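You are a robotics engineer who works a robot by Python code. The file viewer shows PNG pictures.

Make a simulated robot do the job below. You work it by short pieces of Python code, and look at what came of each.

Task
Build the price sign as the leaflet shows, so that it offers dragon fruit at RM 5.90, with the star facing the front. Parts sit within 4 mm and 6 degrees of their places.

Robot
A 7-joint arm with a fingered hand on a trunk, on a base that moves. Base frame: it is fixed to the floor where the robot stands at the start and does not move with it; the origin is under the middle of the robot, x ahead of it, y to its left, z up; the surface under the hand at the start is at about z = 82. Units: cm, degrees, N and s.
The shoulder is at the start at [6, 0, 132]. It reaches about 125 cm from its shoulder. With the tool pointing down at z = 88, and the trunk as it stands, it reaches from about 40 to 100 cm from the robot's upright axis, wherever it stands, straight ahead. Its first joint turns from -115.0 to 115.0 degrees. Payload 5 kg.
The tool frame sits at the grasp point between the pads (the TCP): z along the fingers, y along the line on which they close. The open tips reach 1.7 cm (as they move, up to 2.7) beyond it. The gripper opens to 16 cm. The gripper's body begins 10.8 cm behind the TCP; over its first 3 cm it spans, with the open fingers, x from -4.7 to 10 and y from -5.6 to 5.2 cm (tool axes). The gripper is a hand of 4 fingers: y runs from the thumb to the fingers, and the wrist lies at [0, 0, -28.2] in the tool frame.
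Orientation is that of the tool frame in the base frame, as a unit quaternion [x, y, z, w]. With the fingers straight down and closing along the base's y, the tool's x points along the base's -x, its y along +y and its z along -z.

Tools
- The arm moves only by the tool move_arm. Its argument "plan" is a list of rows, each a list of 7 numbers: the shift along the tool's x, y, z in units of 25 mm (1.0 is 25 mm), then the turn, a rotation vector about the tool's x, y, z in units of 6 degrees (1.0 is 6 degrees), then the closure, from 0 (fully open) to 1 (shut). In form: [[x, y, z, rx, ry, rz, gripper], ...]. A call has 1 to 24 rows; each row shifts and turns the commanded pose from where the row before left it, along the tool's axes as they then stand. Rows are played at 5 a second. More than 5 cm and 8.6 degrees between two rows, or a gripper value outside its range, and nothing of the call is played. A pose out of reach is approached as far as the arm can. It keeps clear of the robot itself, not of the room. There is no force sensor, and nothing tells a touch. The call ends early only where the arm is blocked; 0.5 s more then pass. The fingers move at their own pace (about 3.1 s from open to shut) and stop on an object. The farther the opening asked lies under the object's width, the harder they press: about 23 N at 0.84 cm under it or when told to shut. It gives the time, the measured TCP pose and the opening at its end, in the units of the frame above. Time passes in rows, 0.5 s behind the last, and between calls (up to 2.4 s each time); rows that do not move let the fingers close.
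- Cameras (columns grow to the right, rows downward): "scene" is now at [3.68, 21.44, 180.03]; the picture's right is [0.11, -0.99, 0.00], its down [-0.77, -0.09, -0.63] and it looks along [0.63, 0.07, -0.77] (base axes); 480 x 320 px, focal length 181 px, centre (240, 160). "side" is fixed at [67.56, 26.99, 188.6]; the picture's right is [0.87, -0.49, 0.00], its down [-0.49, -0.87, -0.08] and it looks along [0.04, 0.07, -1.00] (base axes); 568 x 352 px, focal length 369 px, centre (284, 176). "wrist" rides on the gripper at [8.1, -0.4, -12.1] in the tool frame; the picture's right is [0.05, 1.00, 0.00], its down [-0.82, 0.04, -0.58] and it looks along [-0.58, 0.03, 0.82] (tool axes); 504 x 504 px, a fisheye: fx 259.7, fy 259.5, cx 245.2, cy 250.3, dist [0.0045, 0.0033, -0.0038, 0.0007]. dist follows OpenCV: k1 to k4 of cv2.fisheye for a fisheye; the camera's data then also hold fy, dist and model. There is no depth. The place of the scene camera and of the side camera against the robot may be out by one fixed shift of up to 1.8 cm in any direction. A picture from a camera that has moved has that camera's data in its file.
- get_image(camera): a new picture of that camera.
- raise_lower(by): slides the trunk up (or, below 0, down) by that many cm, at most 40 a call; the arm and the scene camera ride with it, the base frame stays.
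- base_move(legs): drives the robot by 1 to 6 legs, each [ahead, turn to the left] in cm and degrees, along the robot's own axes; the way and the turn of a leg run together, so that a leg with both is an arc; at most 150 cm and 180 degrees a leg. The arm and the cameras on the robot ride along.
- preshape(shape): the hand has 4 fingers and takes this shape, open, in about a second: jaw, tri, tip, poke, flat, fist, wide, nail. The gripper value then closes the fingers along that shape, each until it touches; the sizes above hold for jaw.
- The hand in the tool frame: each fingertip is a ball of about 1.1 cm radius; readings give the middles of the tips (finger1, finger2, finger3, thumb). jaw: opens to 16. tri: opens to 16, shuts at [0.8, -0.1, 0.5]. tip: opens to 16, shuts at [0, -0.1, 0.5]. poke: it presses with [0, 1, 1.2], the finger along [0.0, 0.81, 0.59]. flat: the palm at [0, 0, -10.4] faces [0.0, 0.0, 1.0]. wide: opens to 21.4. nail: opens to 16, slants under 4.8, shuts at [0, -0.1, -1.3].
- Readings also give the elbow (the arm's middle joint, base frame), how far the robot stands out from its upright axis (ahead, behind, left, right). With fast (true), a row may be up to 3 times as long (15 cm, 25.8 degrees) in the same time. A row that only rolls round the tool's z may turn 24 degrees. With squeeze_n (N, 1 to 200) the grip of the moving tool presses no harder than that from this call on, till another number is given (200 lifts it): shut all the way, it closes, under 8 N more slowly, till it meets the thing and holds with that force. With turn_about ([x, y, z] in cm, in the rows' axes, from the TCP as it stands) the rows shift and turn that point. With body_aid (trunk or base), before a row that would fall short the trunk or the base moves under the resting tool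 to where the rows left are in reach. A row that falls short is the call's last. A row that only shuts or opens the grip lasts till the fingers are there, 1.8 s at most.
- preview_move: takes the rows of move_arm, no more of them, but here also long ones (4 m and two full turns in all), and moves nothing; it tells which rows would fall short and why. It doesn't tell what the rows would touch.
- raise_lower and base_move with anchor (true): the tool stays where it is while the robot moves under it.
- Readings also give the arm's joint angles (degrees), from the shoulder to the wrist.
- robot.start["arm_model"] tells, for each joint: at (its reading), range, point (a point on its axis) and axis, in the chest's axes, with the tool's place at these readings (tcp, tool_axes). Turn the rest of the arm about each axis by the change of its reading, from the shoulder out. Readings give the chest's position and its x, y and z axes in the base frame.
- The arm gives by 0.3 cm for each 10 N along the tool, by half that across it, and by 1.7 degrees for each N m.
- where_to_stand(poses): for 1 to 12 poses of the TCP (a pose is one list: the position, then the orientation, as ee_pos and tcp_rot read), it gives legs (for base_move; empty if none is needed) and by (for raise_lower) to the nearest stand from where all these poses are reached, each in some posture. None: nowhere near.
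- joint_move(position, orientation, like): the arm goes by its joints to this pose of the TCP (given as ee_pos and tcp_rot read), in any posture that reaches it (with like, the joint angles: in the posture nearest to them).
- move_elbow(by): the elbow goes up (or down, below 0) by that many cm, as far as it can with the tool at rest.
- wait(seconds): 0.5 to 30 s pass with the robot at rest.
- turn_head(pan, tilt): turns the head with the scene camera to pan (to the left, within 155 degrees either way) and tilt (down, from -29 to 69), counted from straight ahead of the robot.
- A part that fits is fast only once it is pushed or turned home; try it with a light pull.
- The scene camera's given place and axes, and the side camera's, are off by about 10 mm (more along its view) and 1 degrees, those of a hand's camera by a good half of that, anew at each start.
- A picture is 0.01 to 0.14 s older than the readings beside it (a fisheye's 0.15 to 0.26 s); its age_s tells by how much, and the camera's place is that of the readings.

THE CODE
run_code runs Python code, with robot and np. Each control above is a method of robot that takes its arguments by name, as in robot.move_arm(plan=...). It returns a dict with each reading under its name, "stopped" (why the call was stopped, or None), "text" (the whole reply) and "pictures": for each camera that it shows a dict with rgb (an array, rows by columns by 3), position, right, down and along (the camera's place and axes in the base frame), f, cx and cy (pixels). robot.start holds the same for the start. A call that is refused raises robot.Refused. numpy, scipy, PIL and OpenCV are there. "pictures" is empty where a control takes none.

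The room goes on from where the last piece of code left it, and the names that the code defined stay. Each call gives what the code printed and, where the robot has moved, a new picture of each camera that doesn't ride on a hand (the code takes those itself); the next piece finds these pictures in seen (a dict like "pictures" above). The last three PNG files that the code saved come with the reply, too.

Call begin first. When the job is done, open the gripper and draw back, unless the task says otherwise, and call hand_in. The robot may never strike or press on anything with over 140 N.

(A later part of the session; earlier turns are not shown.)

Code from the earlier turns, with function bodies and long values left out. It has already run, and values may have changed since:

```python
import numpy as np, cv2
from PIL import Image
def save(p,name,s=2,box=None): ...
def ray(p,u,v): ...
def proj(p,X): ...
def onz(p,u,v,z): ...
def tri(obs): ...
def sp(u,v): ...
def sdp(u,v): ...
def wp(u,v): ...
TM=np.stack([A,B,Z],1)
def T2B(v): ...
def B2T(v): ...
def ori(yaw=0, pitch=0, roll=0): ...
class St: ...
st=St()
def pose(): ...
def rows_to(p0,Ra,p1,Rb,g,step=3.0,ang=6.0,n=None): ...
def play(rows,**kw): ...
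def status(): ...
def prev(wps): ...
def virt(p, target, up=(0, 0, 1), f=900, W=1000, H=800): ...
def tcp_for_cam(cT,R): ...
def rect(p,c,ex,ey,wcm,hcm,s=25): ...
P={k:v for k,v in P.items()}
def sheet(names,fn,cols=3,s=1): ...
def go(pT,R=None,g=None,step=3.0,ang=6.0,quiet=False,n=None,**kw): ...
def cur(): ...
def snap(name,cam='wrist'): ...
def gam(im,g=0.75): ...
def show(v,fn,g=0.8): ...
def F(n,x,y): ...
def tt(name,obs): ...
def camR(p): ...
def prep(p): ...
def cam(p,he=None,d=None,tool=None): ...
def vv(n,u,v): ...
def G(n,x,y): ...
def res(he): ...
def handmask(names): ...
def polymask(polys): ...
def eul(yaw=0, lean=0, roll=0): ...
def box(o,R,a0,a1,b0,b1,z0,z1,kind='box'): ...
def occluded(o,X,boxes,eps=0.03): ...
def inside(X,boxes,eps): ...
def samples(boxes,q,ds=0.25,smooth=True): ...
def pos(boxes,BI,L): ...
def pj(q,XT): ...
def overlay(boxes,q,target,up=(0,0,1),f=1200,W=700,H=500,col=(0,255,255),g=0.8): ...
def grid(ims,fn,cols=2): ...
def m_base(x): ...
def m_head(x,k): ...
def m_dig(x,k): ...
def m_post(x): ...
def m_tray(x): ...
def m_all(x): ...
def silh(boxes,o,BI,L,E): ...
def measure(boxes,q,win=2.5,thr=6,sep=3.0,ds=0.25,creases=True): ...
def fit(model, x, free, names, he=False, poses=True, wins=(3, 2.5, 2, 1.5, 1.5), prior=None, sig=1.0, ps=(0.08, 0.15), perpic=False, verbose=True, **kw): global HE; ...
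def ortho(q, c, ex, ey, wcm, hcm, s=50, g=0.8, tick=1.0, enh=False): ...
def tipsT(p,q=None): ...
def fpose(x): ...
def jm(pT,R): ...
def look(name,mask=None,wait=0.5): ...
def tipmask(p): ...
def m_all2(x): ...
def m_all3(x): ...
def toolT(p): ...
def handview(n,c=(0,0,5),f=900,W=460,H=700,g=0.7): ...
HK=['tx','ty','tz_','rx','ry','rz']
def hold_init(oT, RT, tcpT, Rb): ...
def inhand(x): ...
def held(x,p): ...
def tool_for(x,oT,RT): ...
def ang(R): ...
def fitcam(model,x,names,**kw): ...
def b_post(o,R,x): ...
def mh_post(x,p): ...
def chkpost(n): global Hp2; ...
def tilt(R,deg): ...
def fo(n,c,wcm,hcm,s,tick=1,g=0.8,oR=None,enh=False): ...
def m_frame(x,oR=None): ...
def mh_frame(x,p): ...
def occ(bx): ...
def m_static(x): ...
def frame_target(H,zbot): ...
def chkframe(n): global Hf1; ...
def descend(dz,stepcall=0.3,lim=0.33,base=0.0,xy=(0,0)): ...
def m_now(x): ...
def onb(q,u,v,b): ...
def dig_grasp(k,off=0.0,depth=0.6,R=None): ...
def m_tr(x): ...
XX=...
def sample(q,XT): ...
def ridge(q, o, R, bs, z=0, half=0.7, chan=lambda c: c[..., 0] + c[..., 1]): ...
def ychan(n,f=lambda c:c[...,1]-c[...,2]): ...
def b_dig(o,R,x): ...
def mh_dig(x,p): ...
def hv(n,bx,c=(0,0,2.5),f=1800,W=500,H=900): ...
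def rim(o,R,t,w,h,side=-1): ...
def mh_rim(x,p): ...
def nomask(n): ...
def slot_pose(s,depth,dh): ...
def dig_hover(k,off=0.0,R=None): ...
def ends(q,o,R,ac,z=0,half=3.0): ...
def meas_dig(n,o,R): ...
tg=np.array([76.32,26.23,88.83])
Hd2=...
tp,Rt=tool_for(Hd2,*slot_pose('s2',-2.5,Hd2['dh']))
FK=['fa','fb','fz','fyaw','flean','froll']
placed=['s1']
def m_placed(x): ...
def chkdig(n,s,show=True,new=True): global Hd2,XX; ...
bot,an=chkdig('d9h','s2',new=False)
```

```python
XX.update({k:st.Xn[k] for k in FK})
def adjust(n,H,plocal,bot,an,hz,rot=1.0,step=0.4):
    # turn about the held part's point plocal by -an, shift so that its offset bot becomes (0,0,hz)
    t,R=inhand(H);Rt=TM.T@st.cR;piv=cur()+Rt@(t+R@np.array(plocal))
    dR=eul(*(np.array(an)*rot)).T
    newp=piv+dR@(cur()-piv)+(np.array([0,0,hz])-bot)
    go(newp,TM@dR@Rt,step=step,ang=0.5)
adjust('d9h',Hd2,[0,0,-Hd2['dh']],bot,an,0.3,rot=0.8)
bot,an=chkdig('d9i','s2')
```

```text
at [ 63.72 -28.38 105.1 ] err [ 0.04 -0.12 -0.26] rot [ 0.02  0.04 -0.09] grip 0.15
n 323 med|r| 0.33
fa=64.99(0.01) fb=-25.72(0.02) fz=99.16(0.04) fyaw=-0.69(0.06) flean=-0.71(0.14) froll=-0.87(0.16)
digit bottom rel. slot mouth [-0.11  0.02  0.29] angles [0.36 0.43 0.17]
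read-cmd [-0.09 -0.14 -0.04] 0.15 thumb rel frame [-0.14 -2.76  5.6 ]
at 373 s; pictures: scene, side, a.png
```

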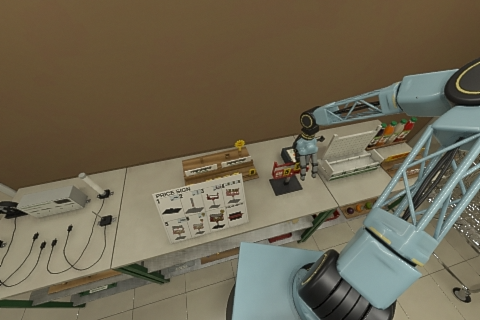

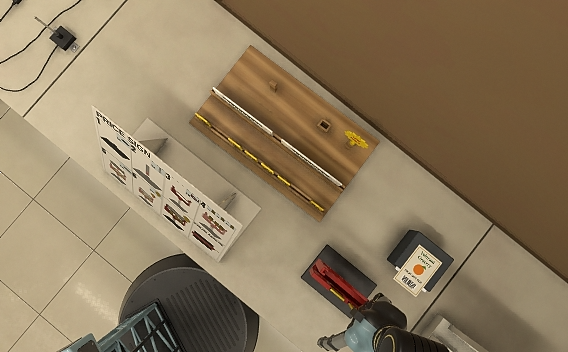

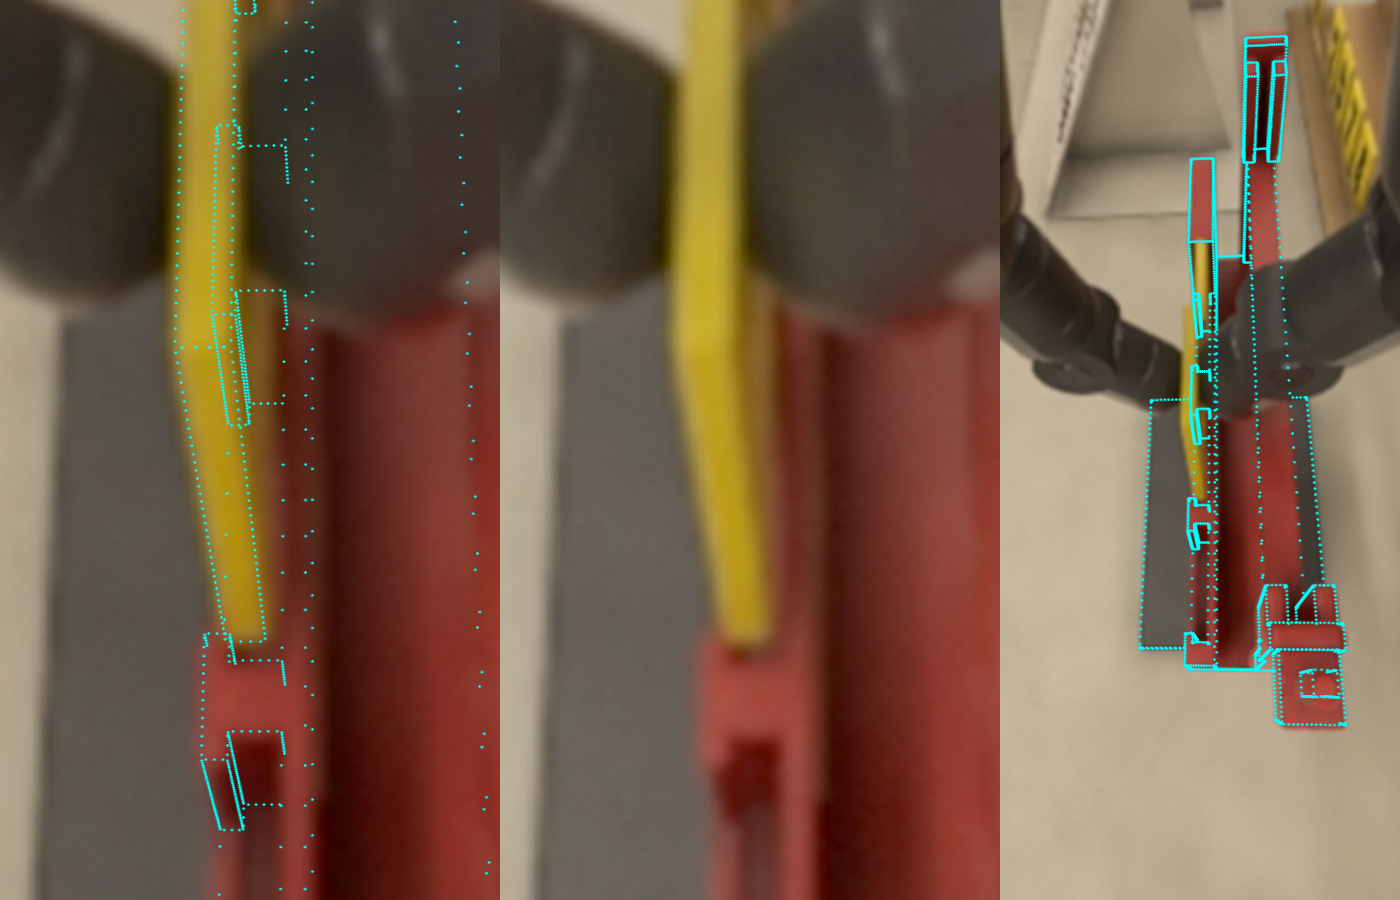

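```python
go(cur()+[0.09,-0.02,-0.15],n=2);bot,an=chkdig('d9j','s2')
if abs(bot[0]+0.01)<0.05 and abs(bot[1])<0.09:
    go(cur()+[0,0,-0.45-bot[2]],step=0.12);bot,an=chkdig('d9k','s2')
```

```text
at [ 63.91 -28.27 105.09] err [ 0.14  0.01 -0.12] rot [ 0.12  0.1  -0.02] grip 0.15
n 333 med|r| 0.35
fa=65.01(0.01) fb=-25.55(0.02) fz=99.13(0.04) fyaw=-0.59(0.05) flean=-0.73(0.14) froll=-0.54(0.16)
digit bottom rel. slot mouth [0.02 0.09 0.14] angles [ 0.33  0.42 -0.19]
read-cmd [-0.03  0.12 -0.09] 0.15 thumb rel frame [-0.01 -2.65  5.44]
at 374 s; pictures: scene, side, a.png
```

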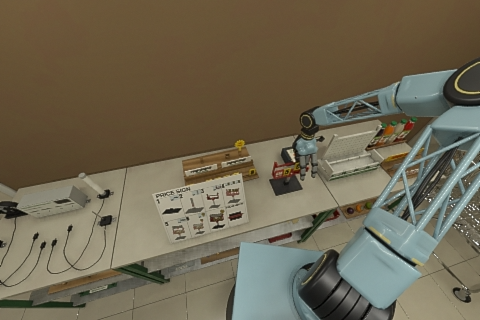

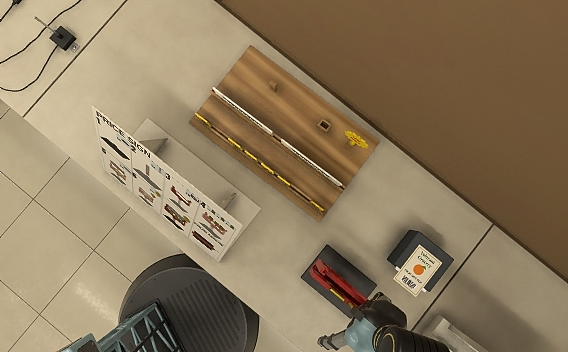

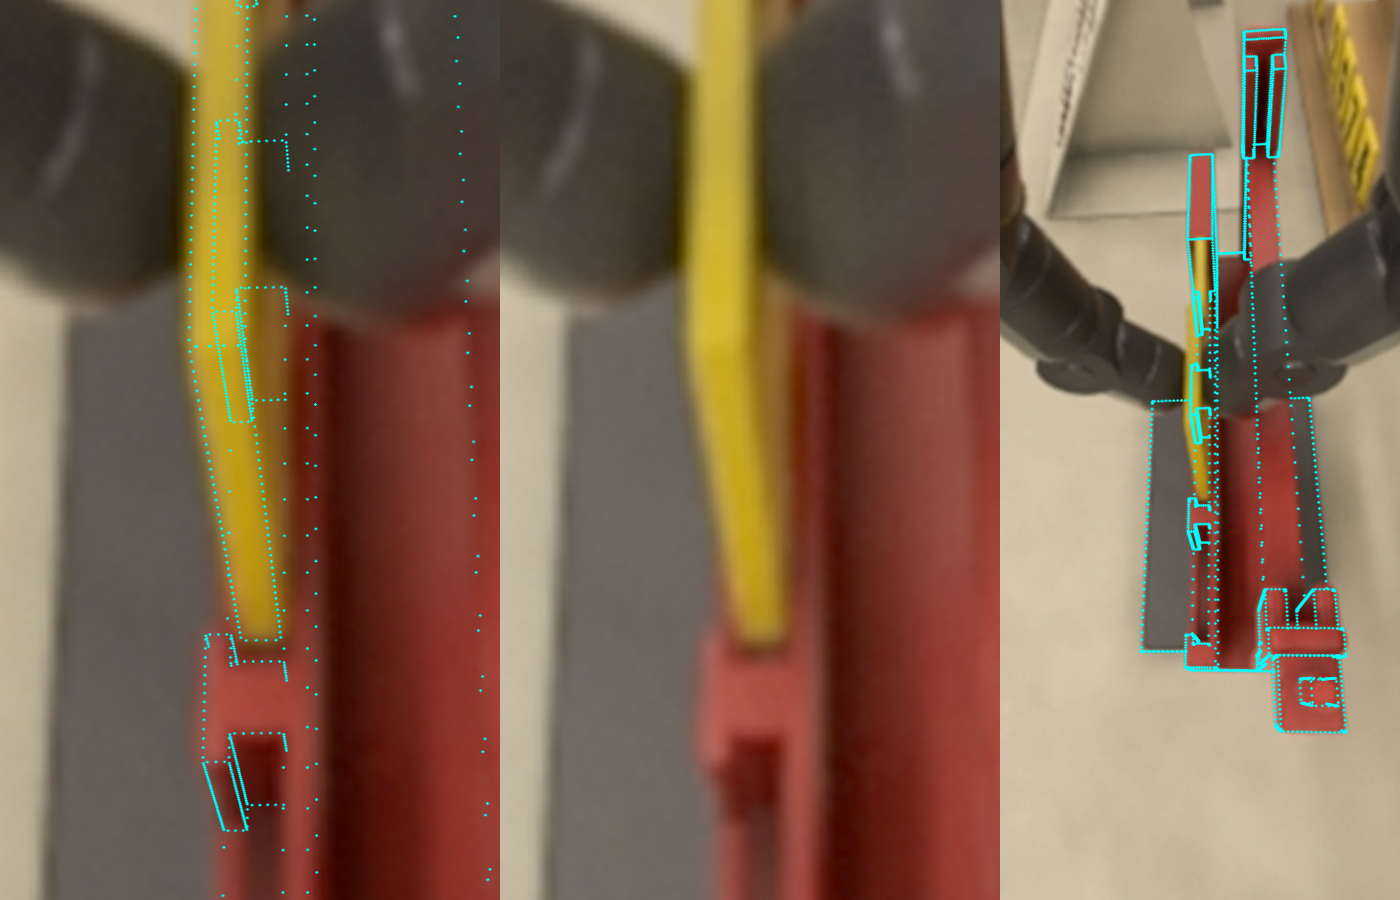

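```python
go(cur()+[-0.04,-0.09,0],n=1);go(cur()+[0,0,-0.6],step=0.12);bot,an=chkdig('d9k','s2')
```

```text
at [ 63.83 -28.43 105.09] err [ 0.1  -0.07 -0.12] rot [ 0.09 -0.05 -0.09] grip 0.15
at [ 63.68 -28.38 104.36] err [-0.05 -0.02 -0.25] rot [ 0.11  0.1  -0.18] grip 0.15
n 333 med|r| 0.38
fa=64.87(0.01) fb=-25.73(0.02) fz=99.10(0.04) fyaw=-0.57(0.05) flean=-0.85(0.13) froll=-0.61(0.14)
digit bottom rel. slot mouth [-0.11 -0.01 -0.55] angles [0.27 0.6  0.01]
read-cmd [-0.25 -0.1  -0.22] 0.15 thumb rel frame [-0.13 -2.77  4.75]
at 376 s; pictures: scene, side, a.png
```

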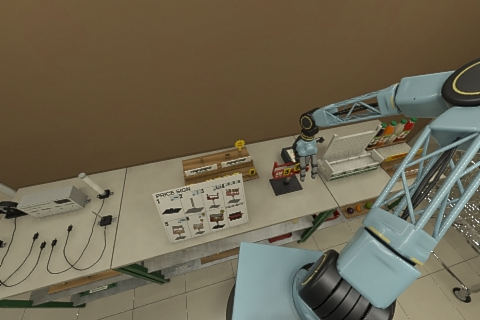

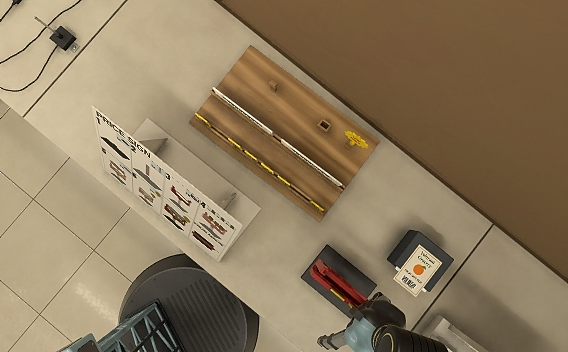

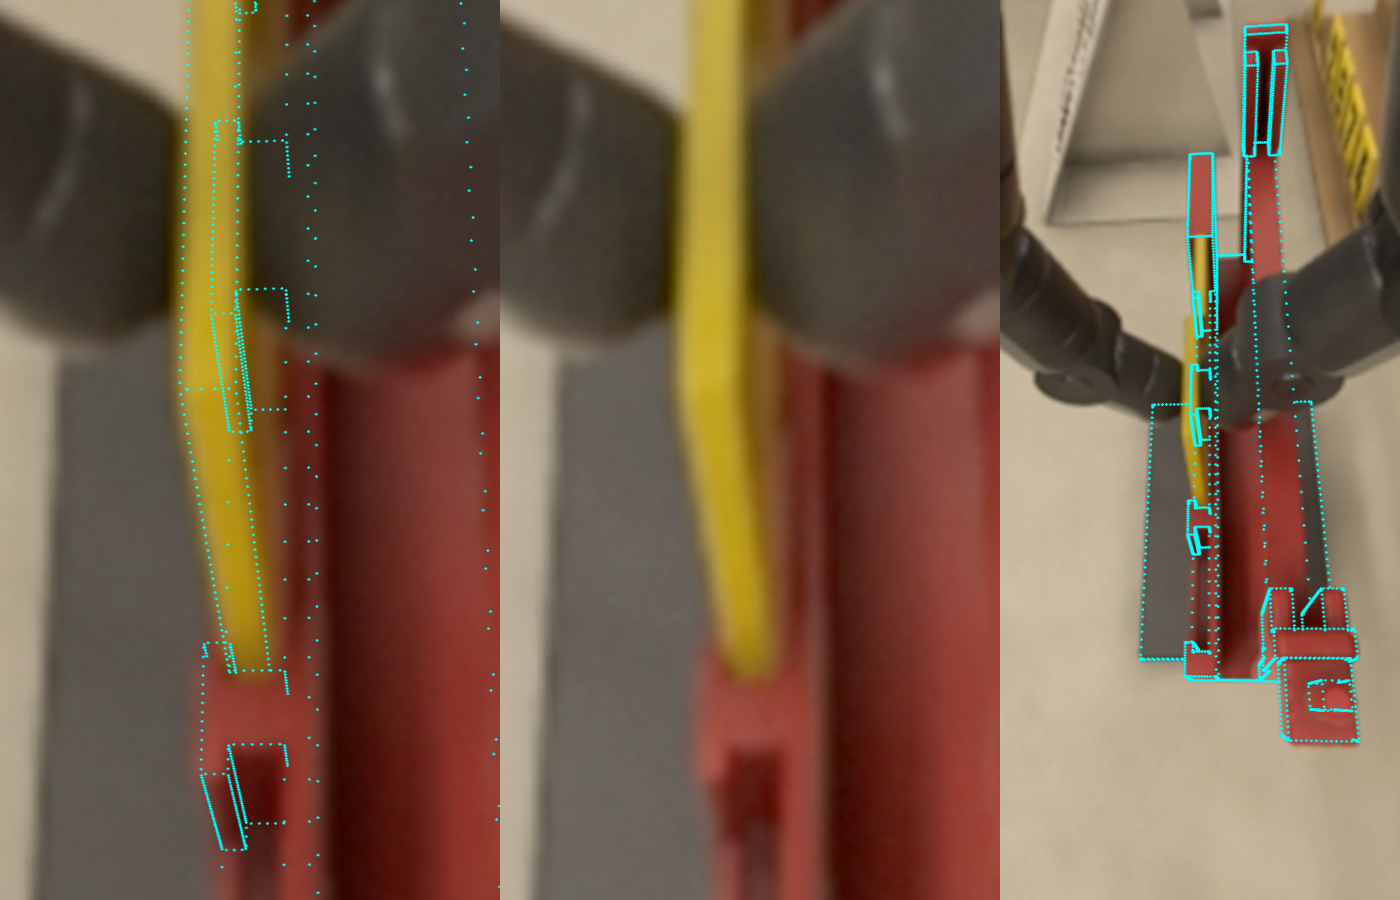

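```python
go(cur()+[-0.1,0,0.03],g=0.95,n=1);look('d9m',wait=1.0);print(st.r['grip_width'],st.r['fingertips'])
go(cur()+[-0.05,0,2.5],step=0.5);look('d9n')
of,Rf_=fpose(XX)
grid([gam(virt(cam(P[n]),of+[-1.3,-2,2],up=(0,1,0),f=1000,W=600,H=800)['rgb'],0.7) for n in('d9m','d9n')],'a.png')
```

```text
at [ 63.57 -28.44 104.56] err [-0.06 -0.07 -0.08] rot [ 0.09 -0.06 -0.02] grip 0.33
0.8 [[3.02, 12.21, -1.2], [-0.02, 1.34, 0.6], [-3.06, 12.09, -1.18], [0.02, -1.56, 0.43]]
at [ 63.53 -28.41 106.97] err [-0.05 -0.04 -0.17] rot [-0.08 -0.02 -0.18] grip 0.8
at 380 s; pictures: scene, side, a.png
```

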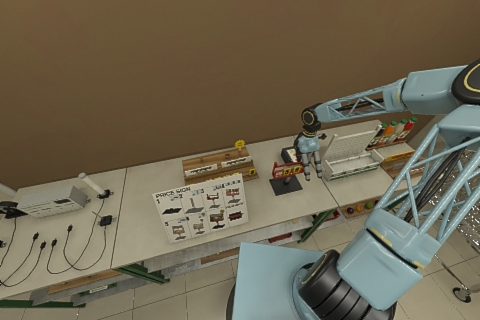

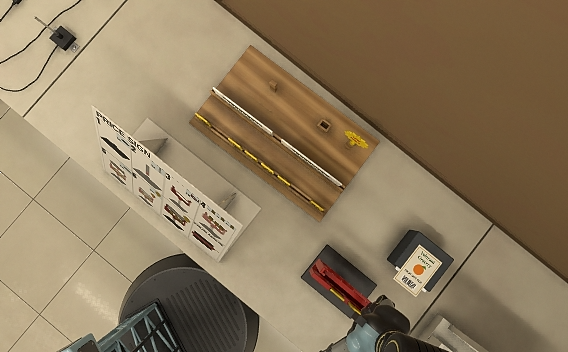

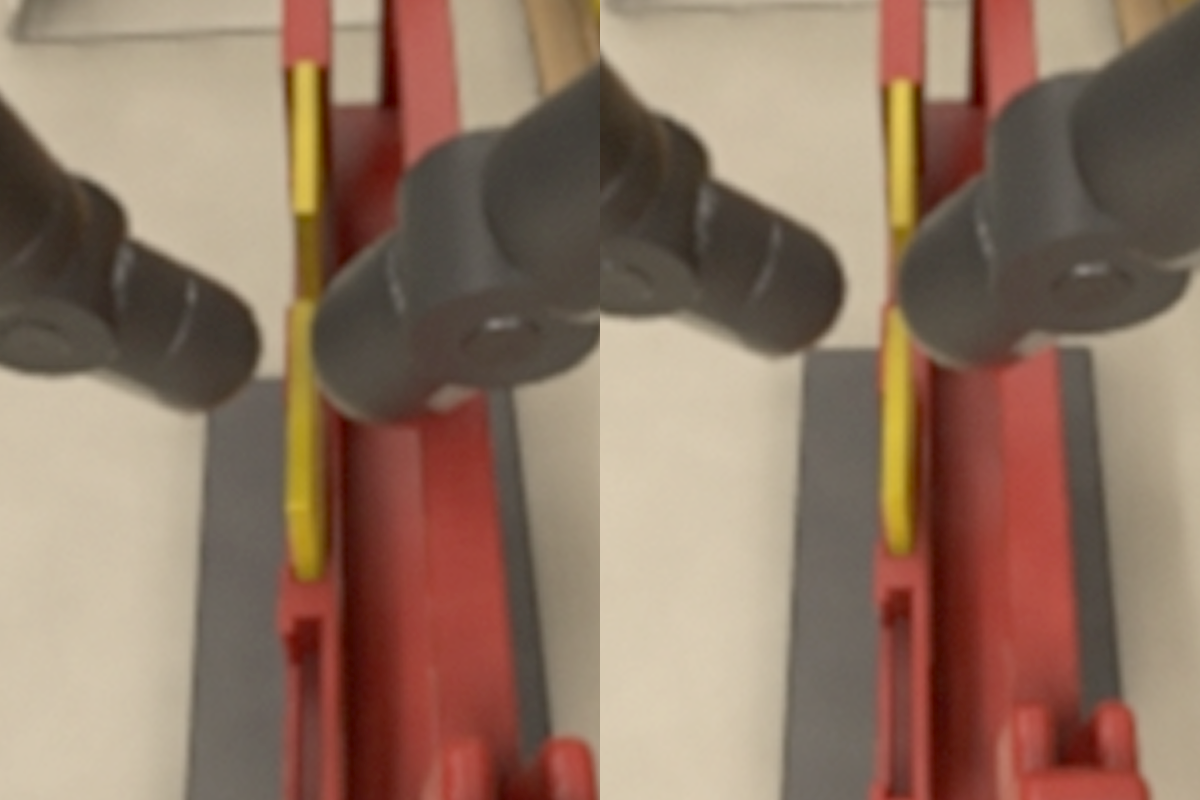

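```python
placed=['s1','s2']
go(cur()+[0,0,9],step=1.5,g=0.85)
Rd0=tilt(ori(86.5,0),-4.5)
go([76,-14,116],Rd0);go([83,0,114]);go([83,16.3,112])
jm([83,16.3,108],Rd0)
go([82,16.3,99],step=2)
td,o0,R0_=dig_hover('0',1.2,Rd0);print(td)
go(td+[0,0,8],step=1.5);look('d0z');print(tipsT(P['d0z']))
gus=[box([65.9,12.3,82.6],eul(0,-13.5),-5,0,-0.15,0.15,0,22)]
grid([overlay(m_tr(XX)+gus,cam(P['d0z']),[68,14,92],up=(0,1,0),f=600,W=1200,H=800)],'a.png',1);status()
```

```text
at [ 63.69 -28.16 115.96] err [ 0.11  0.2  -0.18] rot [ 0.09 -0.06 -0.02] grip 2.48
at [ 76.06 -14.09 116.08] err [ 0.06 -0.09  0.08] rot [-0.27  0.4  -0.08] grip 2.48
at [ 83.32   0.07 113.79] err [ 0.32  0.07 -0.21] rot [-0.27  0.41  0.02] grip 2.48
at [ 83.04  16.34 111.72] err [ 0.04  0.04 -0.28] rot [-0.15  0.21 -0.08] grip 2.48
jm [ 82.97  16.36 107.94] err [-0.03  0.06 -0.06] rot [-0.05  0.27  0.07] None
at [81.9  16.47 98.91] err [-0.1   0.17 -0.09] rot [-0.05  0.27  0.07] grip 2.48
[76.69 16.29 88.88]
at [76.59 16.42 96.89] err [-0.11  0.13  0.01] rot [-0.24  0.15  0.08] grip 2.48
[[64.19 14.23 99.57]
 [74.42 16.64 96.62]
 [64.56 20.22 99.48]
 [78.97 16.36 96.42]]
T pos [76.6  16.44 96.87] grip 2.48 joints [-6.9, 62.4, 47.0, 93.8, -51.9, 53.3, -123.6] t 390.6
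at 391 s; pictures: scene, side, a.png
```

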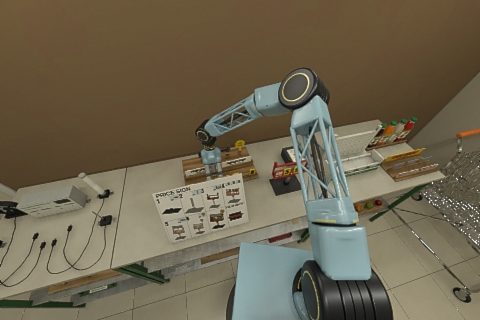

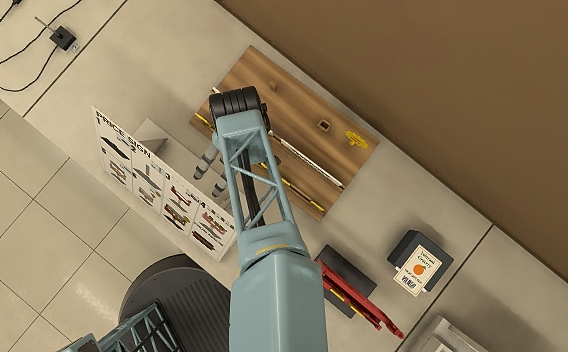

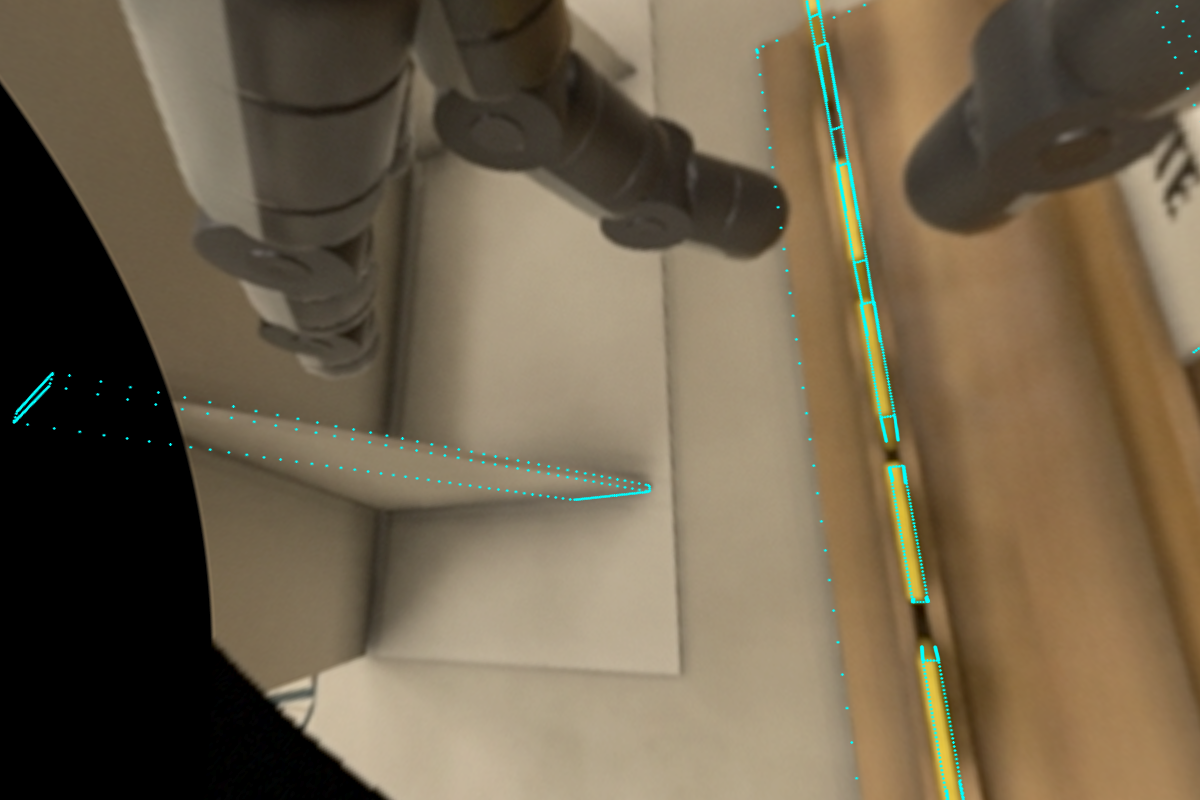

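```python
go(td+[0,0,2],step=1)
tops=[meas_dig('d0a',o0,R0_)]
go(td+[0,0,1.6],step=1);tops.append(meas_dig('d0b',o0,R0_));print(tops,tipsT(P['d0b']))
grid([overlay(m_tr(XX)+gus,cam(P['d0b']),[71,14,89],up=(0,1,0),f=550,W=1200,H=700)],'a.png',1);status()
```

```text
at [76.8  16.46 90.99] err [0.1  0.17 0.11] rot [-0.05  0.27  0.07] grip 2.48
ridge [-0.16 -0.17 -0.18 -0.18 -0.18] [0.41 0.4  0.4  0.39 0.38] ends (np.float64(-2.0000000000000213), np.float64(1.9899999999998936)) top [76.49 15.09 88.96] tool-cmd [-0.01 -0.04  0.05]
at [76.78 16.17 90.44] err [ 0.08 -0.13 -0.04] rot [-0.05  0.27  0.07] grip 2.48
ridge [-0.24 -0.24 -0.25 -0.25 -0.25] [0.43 0.4  0.39 0.39 0.37] ends (np.float64(-1.9000000000000234), np.float64(2.119999999999891)) top [76.41 15.2  88.96] tool-cmd [-0.07  0.01  0.01]
[array([76.5 , 15.12, 88.96]), array([76.49, 15.19, 88.96])] [[64.23 14.02 93.06]
 [74.45 16.43 90.09]
 [64.59 20.01 92.94]
 [79.   16.16 89.88]]
T pos [76.77 16.18 90.45] grip 2.48 joints [-8.5, 67.6, 44.1, 92.0, -55.5, 49.9, -122.3] t 393.8
at 394 s; pictures: scene, side, a.png
```

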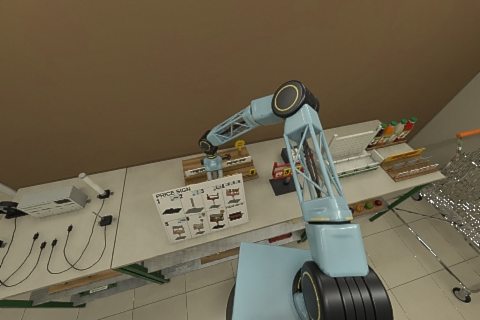

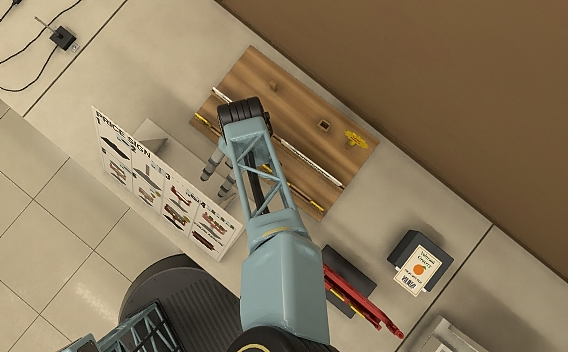

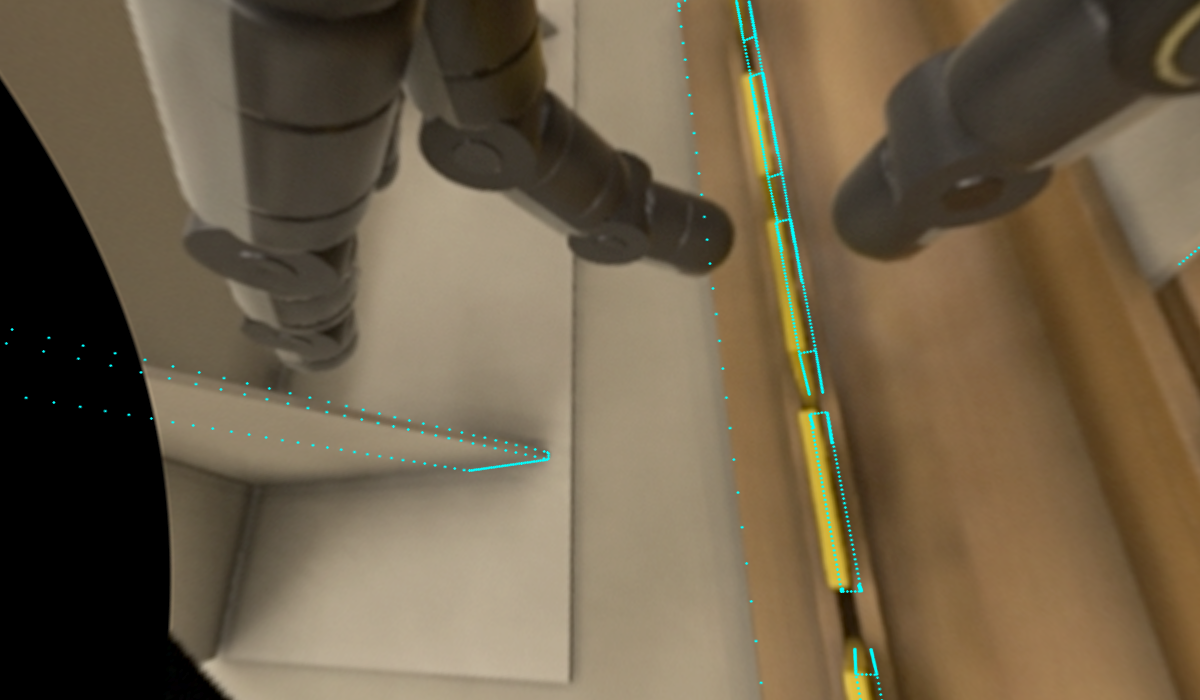

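```python
tg=np.array([76.57,16.35,88.83])
go(tg,step=0.7);go(cur(),g=0.93,squeeze_n=10);look('d0c')
go(cur(),g=1.0,squeeze_n=10);look('d0d',wait=1.5);print(st.r['grip_width'],st.r['fingertips'])
go(tg+[0,0,3.5],step=0.4);look('d0e');print(st.r['grip_width'],st.r['fingertips'])
go(tg+[0,0,8],step=1);go([78.5,16.3,100],step=1.2);go([83,16.3,101.5],step=1.5);look('d0f');print(st.r['grip_width'],st.r['fingertips'])
grid([handview(n,(0.8,0,2.5),f=1000,W=350,H=700) for n in('d0c','d0d','d0e','d0f')],'a.png',4)
```

```text
at [76.6  16.34 88.87] err [ 0.03 -0.01  0.04] rot [-0.05  0.27  0.07] grip 2.48
at [76.62 16.34 88.85] err [ 0.05 -0.01  0.02] rot [-0.05  0.27  0.07] grip 1.1
at [76.61 16.34 88.84] err [ 0.04 -0.01  0.01] rot [-0.05  0.27  0.07] grip 0.01
0.02 [[3.05, 9.48, 0.35], [-0.04, 0.99, 0.57], [-3.03, 9.5, 0.57], [0.02, -1.26, 0.41]]
at [76.68 16.35 92.34] err [ 0.11 -0.    0.01] rot [-0.08  0.11  0.08] grip 0.02
0.02 [[3.05, 9.48, 0.35], [-0.04, 0.99, 0.57], [-3.03, 9.5, 0.57], [0.02, -1.26, 0.41]]
at [76.55 16.3  96.86] err [-0.02 -0.05  0.03] rot [-0.08  0.11  0.08] grip 0.02
at [ 78.42  16.32 100.02] err [-0.08  0.02  0.02] rot [-0.05  0.27  0.07] grip 0.02
at [ 82.91  16.52 101.52] err [-0.09  0.22  0.02] rot [-0.12 -0.04  0.08] grip 0.02
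0.02 [[2.95, 9.35, 0.54], [-0.04, 0.99, 0.57], [-3.03, 9.5, 0.57], [0.02, -1.26, 0.41]]
at 406 s; pictures: scene, side, a.png
```

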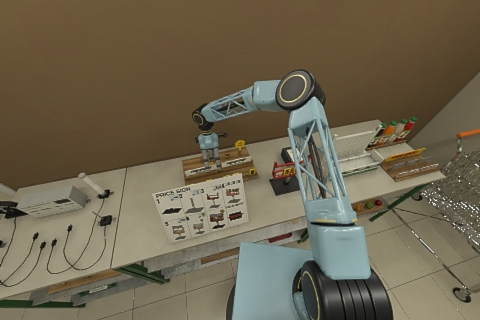

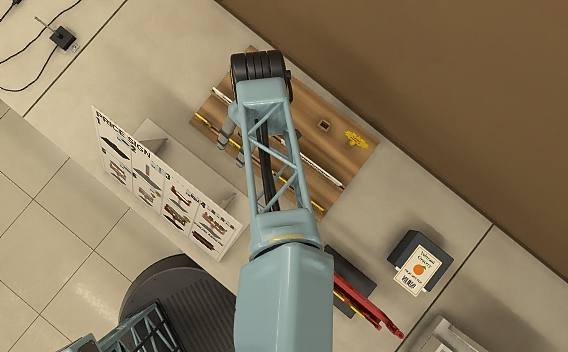

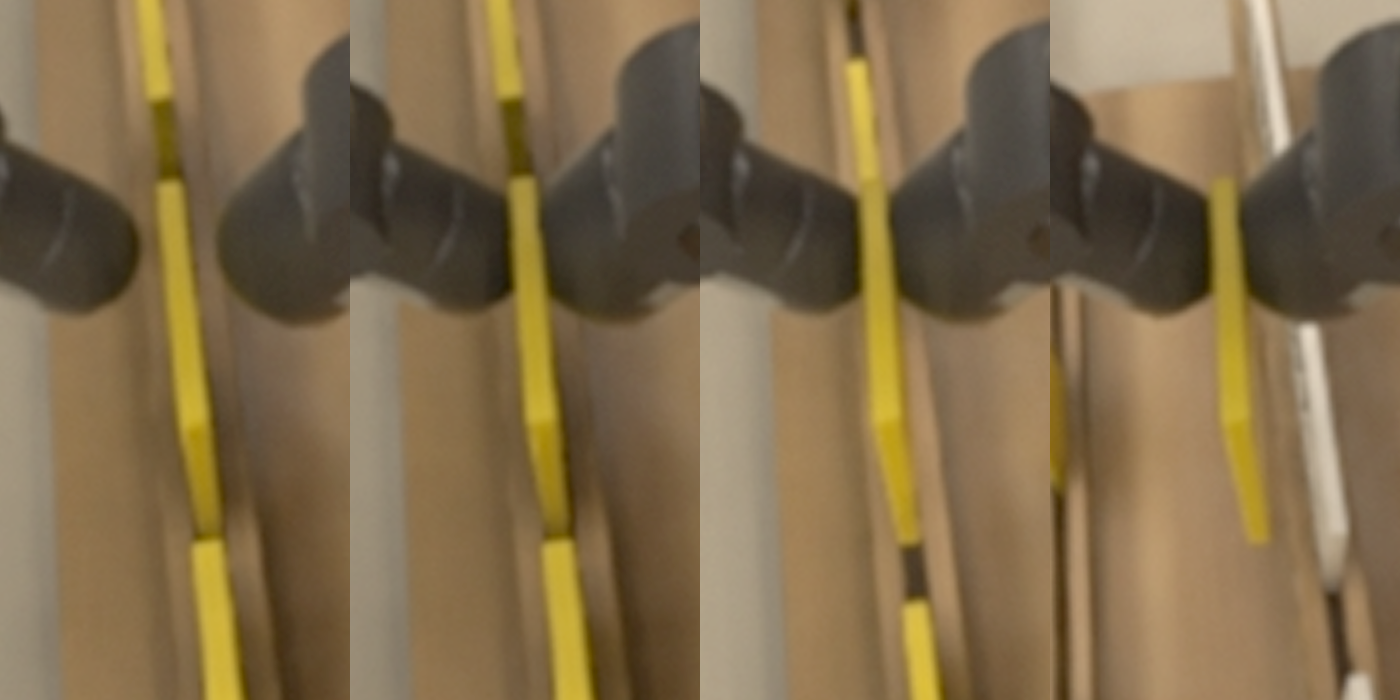

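```python
go([83,15,112],step=2);go([82,0,116],step=2.5);go([74,-22,116],step=2.5);look('d0g')
Hd2.update(tx=1.1,ty=-0.02,rz=-3.0,rx=1.5)
for n in['d0f','d0g']:
    Hd2=fit(mh_rim,Hd2,HK,[nomask(n)],poses=False,perpic=True,wins=(4,3,2,1.5),prior=dict(tx=0.1,tz_=0.1,ry=0.7),ds=0.1,sep=0,thr=4)
Image.fromarray(hv('d0g',mh_rim(Hd2,P['d0g']),(1,0,1.5),H=700)).save('b.png')
tp,Rt=tool_for(Hd2,*slot_pose('s3',-2.5,Hd2['dh']));print(tp,ang(TM.T@Rt@ori(90).T@TM))
go([tp[0],tp[1],116],Rt,step=2);go(tp,step=1.2);status()
bot,an=chkdig('d0h','s3')
```

```text
at [ 83.12  15.04 112.11] err [0.12 0.04 0.11] rot [-0.05 -0.14  0.07] grip 0.02
at [ 82.05   0.08 115.98] err [ 0.05  0.08 -0.02] rot [-0.05 -0.14  0.07] grip 0.02
at [ 74.06 -21.91 116.12] err [0.06 0.09 0.12] rot [-0.05 -0.14  0.07] grip 0.02
n 164 med|r| 0.22
tx=1.15(0.07) ty=0.01(0.01) tz_=-0.30(0.10) rx=2.00(0.50) ry=0.30(0.61) rz=-2.67(0.45)
n 162 med|r| 0.23
tx=1.22(0.06) ty=0.01(0.01) tz_=-0.26(0.09) rx=2.92(0.50) ry=0.20(0.66) rz=-2.85(0.46)
[ 63.57 -31.99 107.45] [-3.51  6.01 -0.91]
at [ 63.64 -31.76 116.15] err [0.07 0.23 0.15] rot [ 0.04 -0.13  0.13] grip 0.02
at [ 63.63 -31.87 107.47] err [0.06 0.12 0.02] rot [-0.07 -0.19 -0.03] grip 0.02
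T pos [ 63.63 -31.87 107.47] grip 0.02 joints [43.6, 48.4, 53.0, 109.2, -50.1, 55.8, -162.3] t 417.0
n 246 med|r| 0.25
fa=65.03(0.01) fb=-25.81(0.05) fz=99.08(0.07) fyaw=-0.53(0.08) flean=-1.08(0.19) froll=-0.75(0.25)
digit bottom rel. slot mouth [-0.15  0.16  2.43] angles [-0.55  0.92 -0.13]
read-cmd [-0.06  0.1   0.03] 0.02 thumb rel frame [-0.1  -6.28  7.79]
at 417 s; pictures: scene, side, b.png, a.png
```

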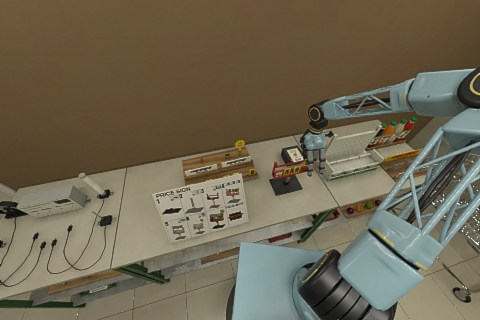

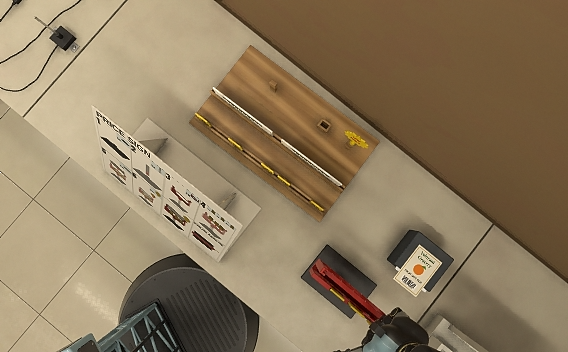

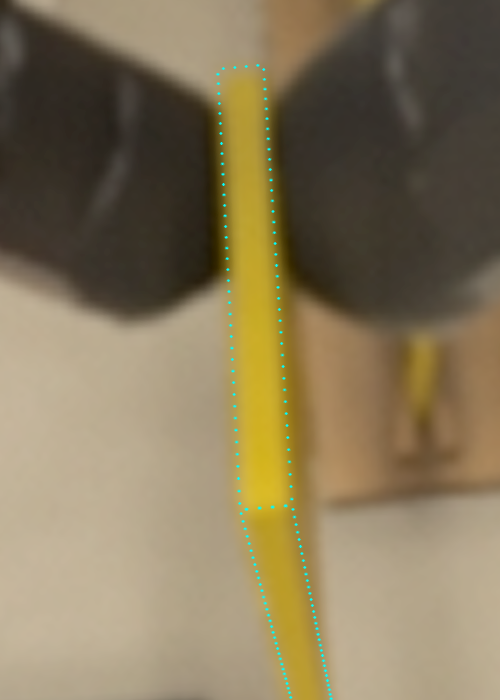

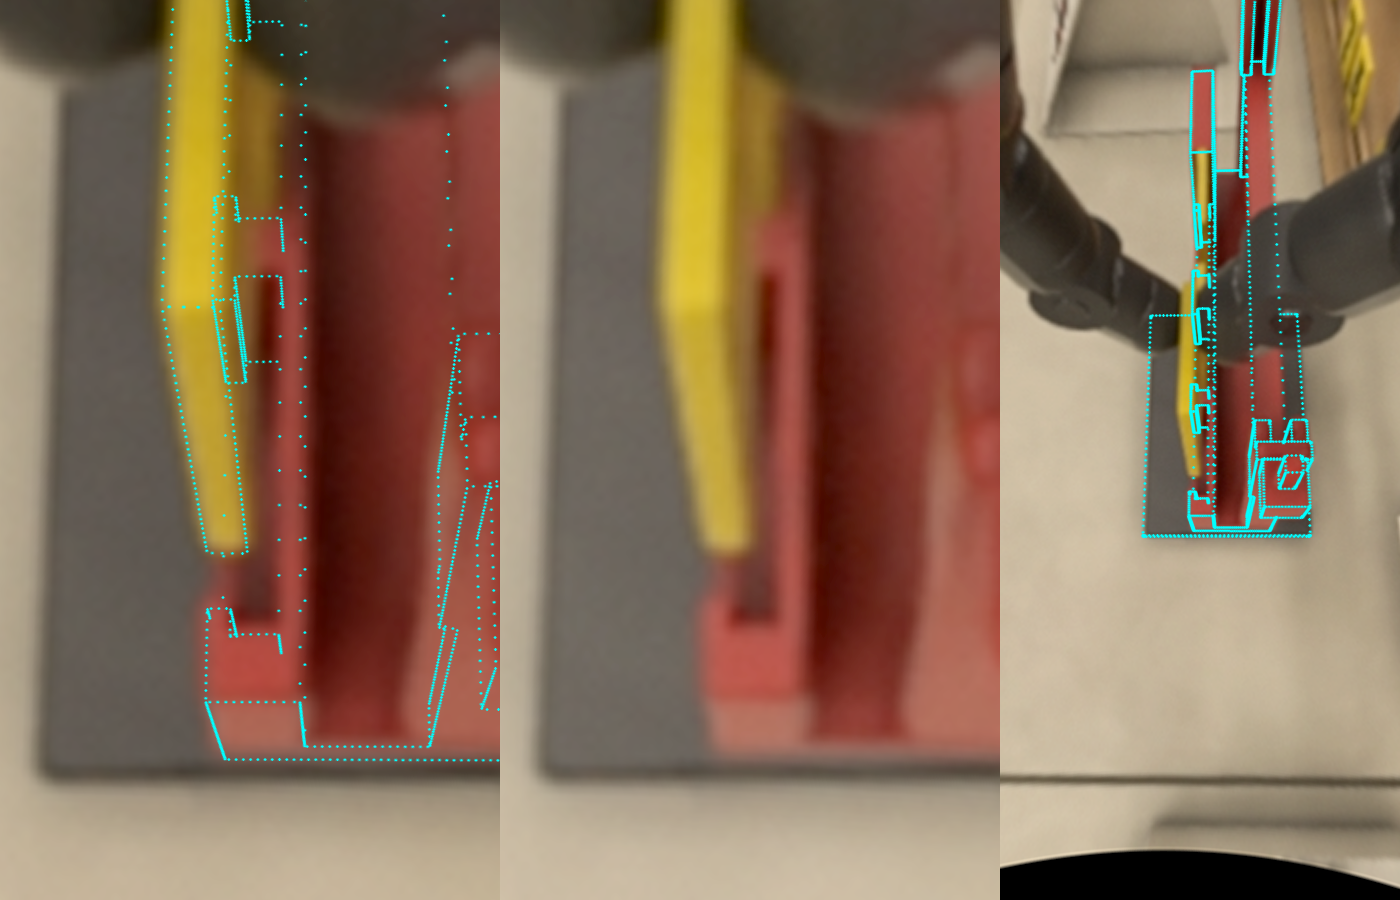

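```python
XX.update({k:st.Xn[k] for k in FK});XX['s3']=-7.55
bot[1]-=0.05
adjust('d0h',Hd2,[0,0,-Hd2['dh']],bot,an,0.3,rot=0.7)
bot,an=chkdig('d0i','s3')
```

```text
at [ 63.55 -32.05 105.29] err [-0.09  0.05 -0.03] rot [-0.26 -0.02 -0.41] grip 0.02
n 296 med|r| 0.34
fa=65.04(0.01) fb=-25.72(0.02) fz=99.14(0.04) fyaw=-0.54(0.07) flean=-1.14(0.17) froll=-0.52(0.14)
digit bottom rel. slot mouth [-0.15 -0.03  0.28] angles [-0.62  0.5  -0.3 ]
read-cmd [-0.13  0.14  0.04] 0.02 thumb rel frame [-0.14 -6.4   5.64]
at 420 s; pictures: scene, side, a.png
```

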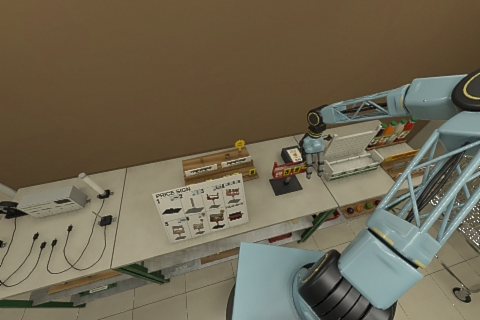

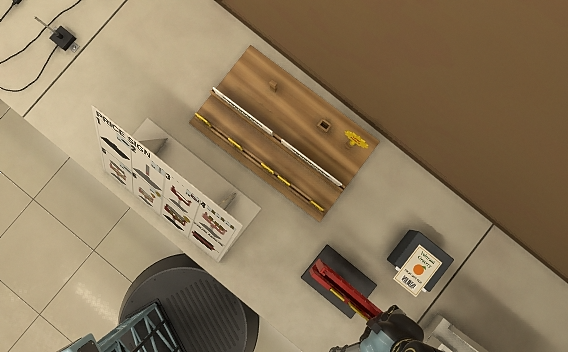

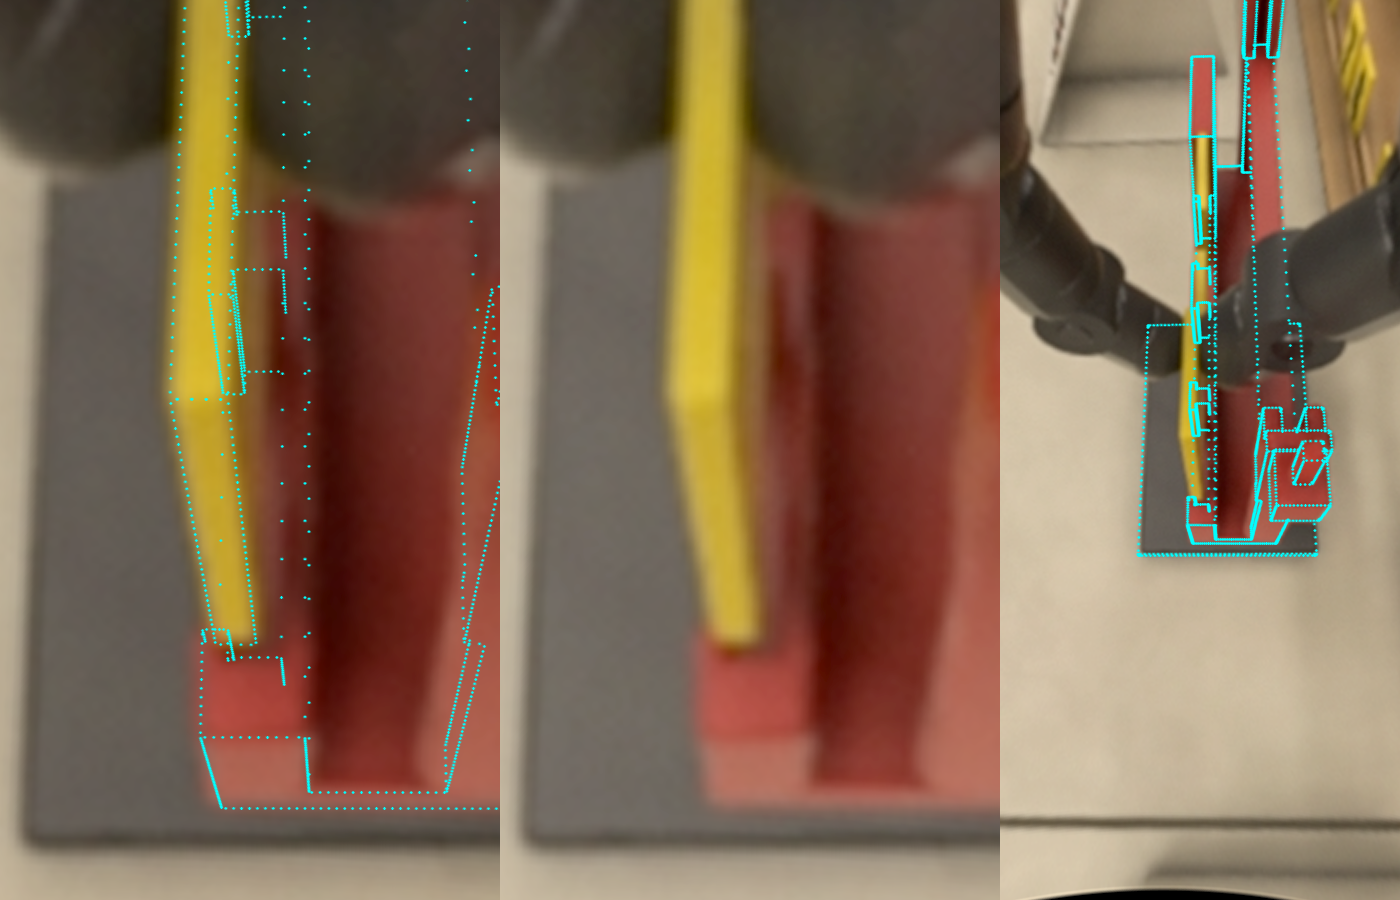

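```python
bot[0]+=0.04;an[1]=0;an[2]*=0.5
adjust('d0i',Hd2,[0,0,-Hd2['dh']],bot,an,0.12,rot=1.0)
bot,an=chkdig('d0j','s3')
```

```text
at [ 63.76 -31.97 105.27] err [0.02 0.12 0.1 ] rot [ 0.27 -0.15 -0.17] grip 0.02
n 271 med|r| 0.38
fa=65.02(0.01) fb=-25.72(0.02) fz=99.20(0.04) fyaw=-0.60(0.07) flean=-0.90(0.18) froll=-0.55(0.15)
digit bottom rel. slot mouth [0.07 0.03 0.14] angles [0.07 0.08 0.25]
read-cmd [-0.07  0.14  0.14] 0.02 thumb rel frame [ 0.02 -6.37  5.52]
at 421 s; pictures: scene, side, a.png
```

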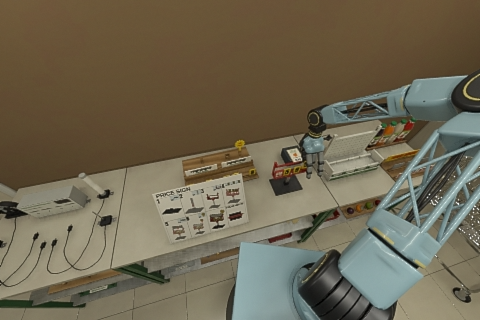

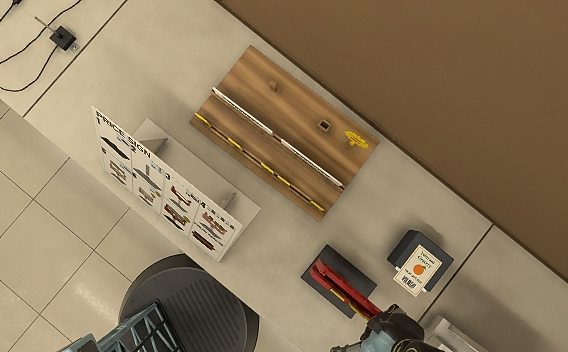

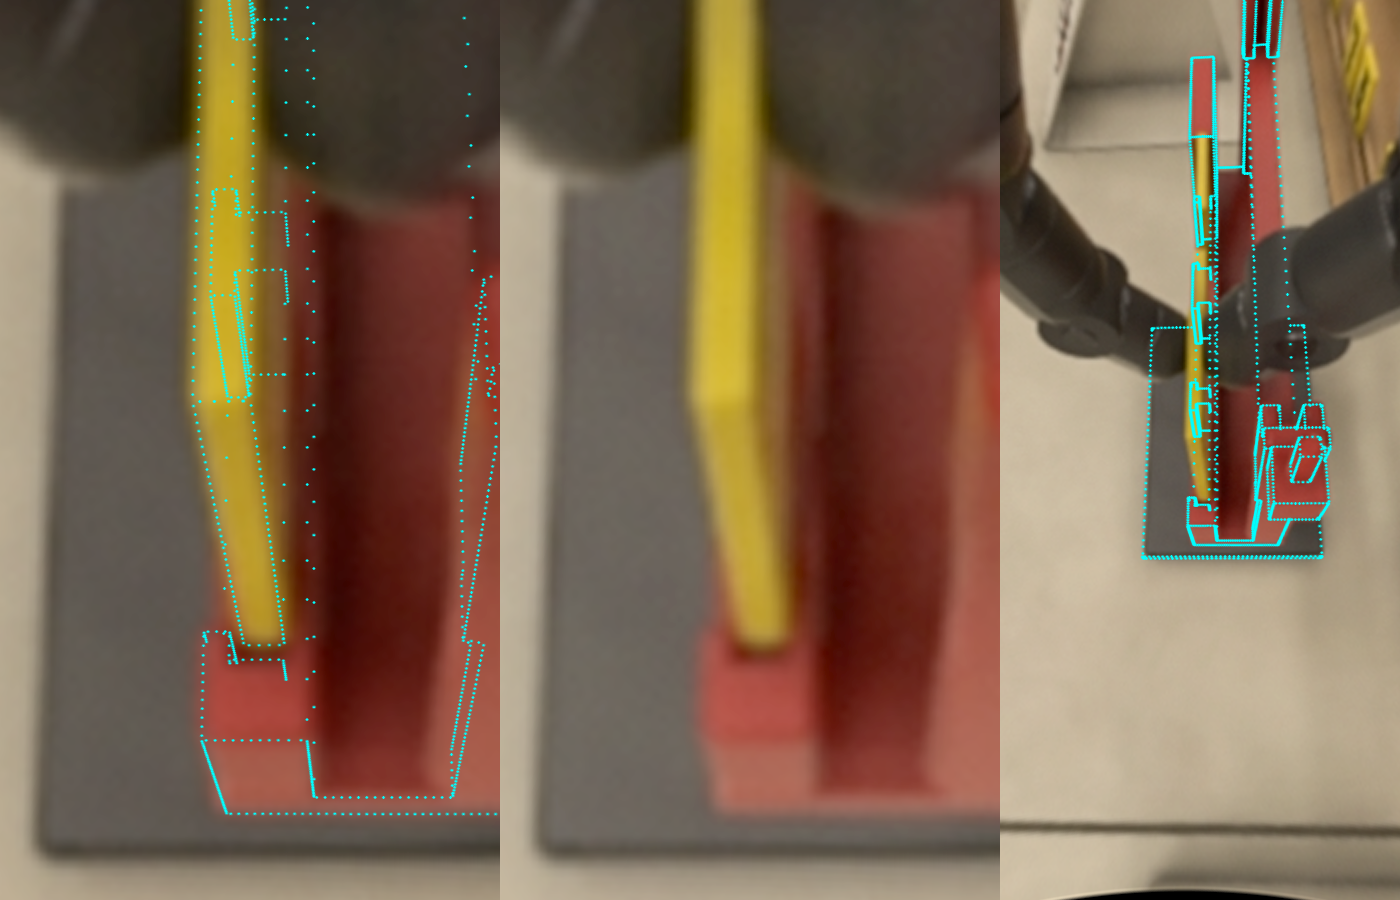

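```python
go(cur()+[-0.03,-0.02,0],n=1);go(cur()+[0,0,-0.62],step=0.12);bot,an=chkdig('d0k','s3')
```

```text
at [ 63.74 -31.99 105.28] err [0.03 0.13 0.11] rot [ 0.27 -0.15 -0.17] grip 0.02
at [ 63.79 -31.95 104.67] err [0.08 0.16 0.12] rot [ 0.27 -0.15 -0.17] grip 0.02
n 265 med|r| 0.31
fa=64.99(0.01) fb=-25.71(0.02) fz=99.12(0.04) fyaw=-0.49(0.07) flean=-0.88(0.17) froll=-0.64(0.13)
digit bottom rel. slot mouth [ 0.11  0.06 -0.45] angles [-0.03  0.07  0.46]
read-cmd [-0.01  0.17  0.08] 0.02 thumb rel frame [ 0.06 -6.37  4.92]
at 423 s; pictures: scene, side, a.png
```

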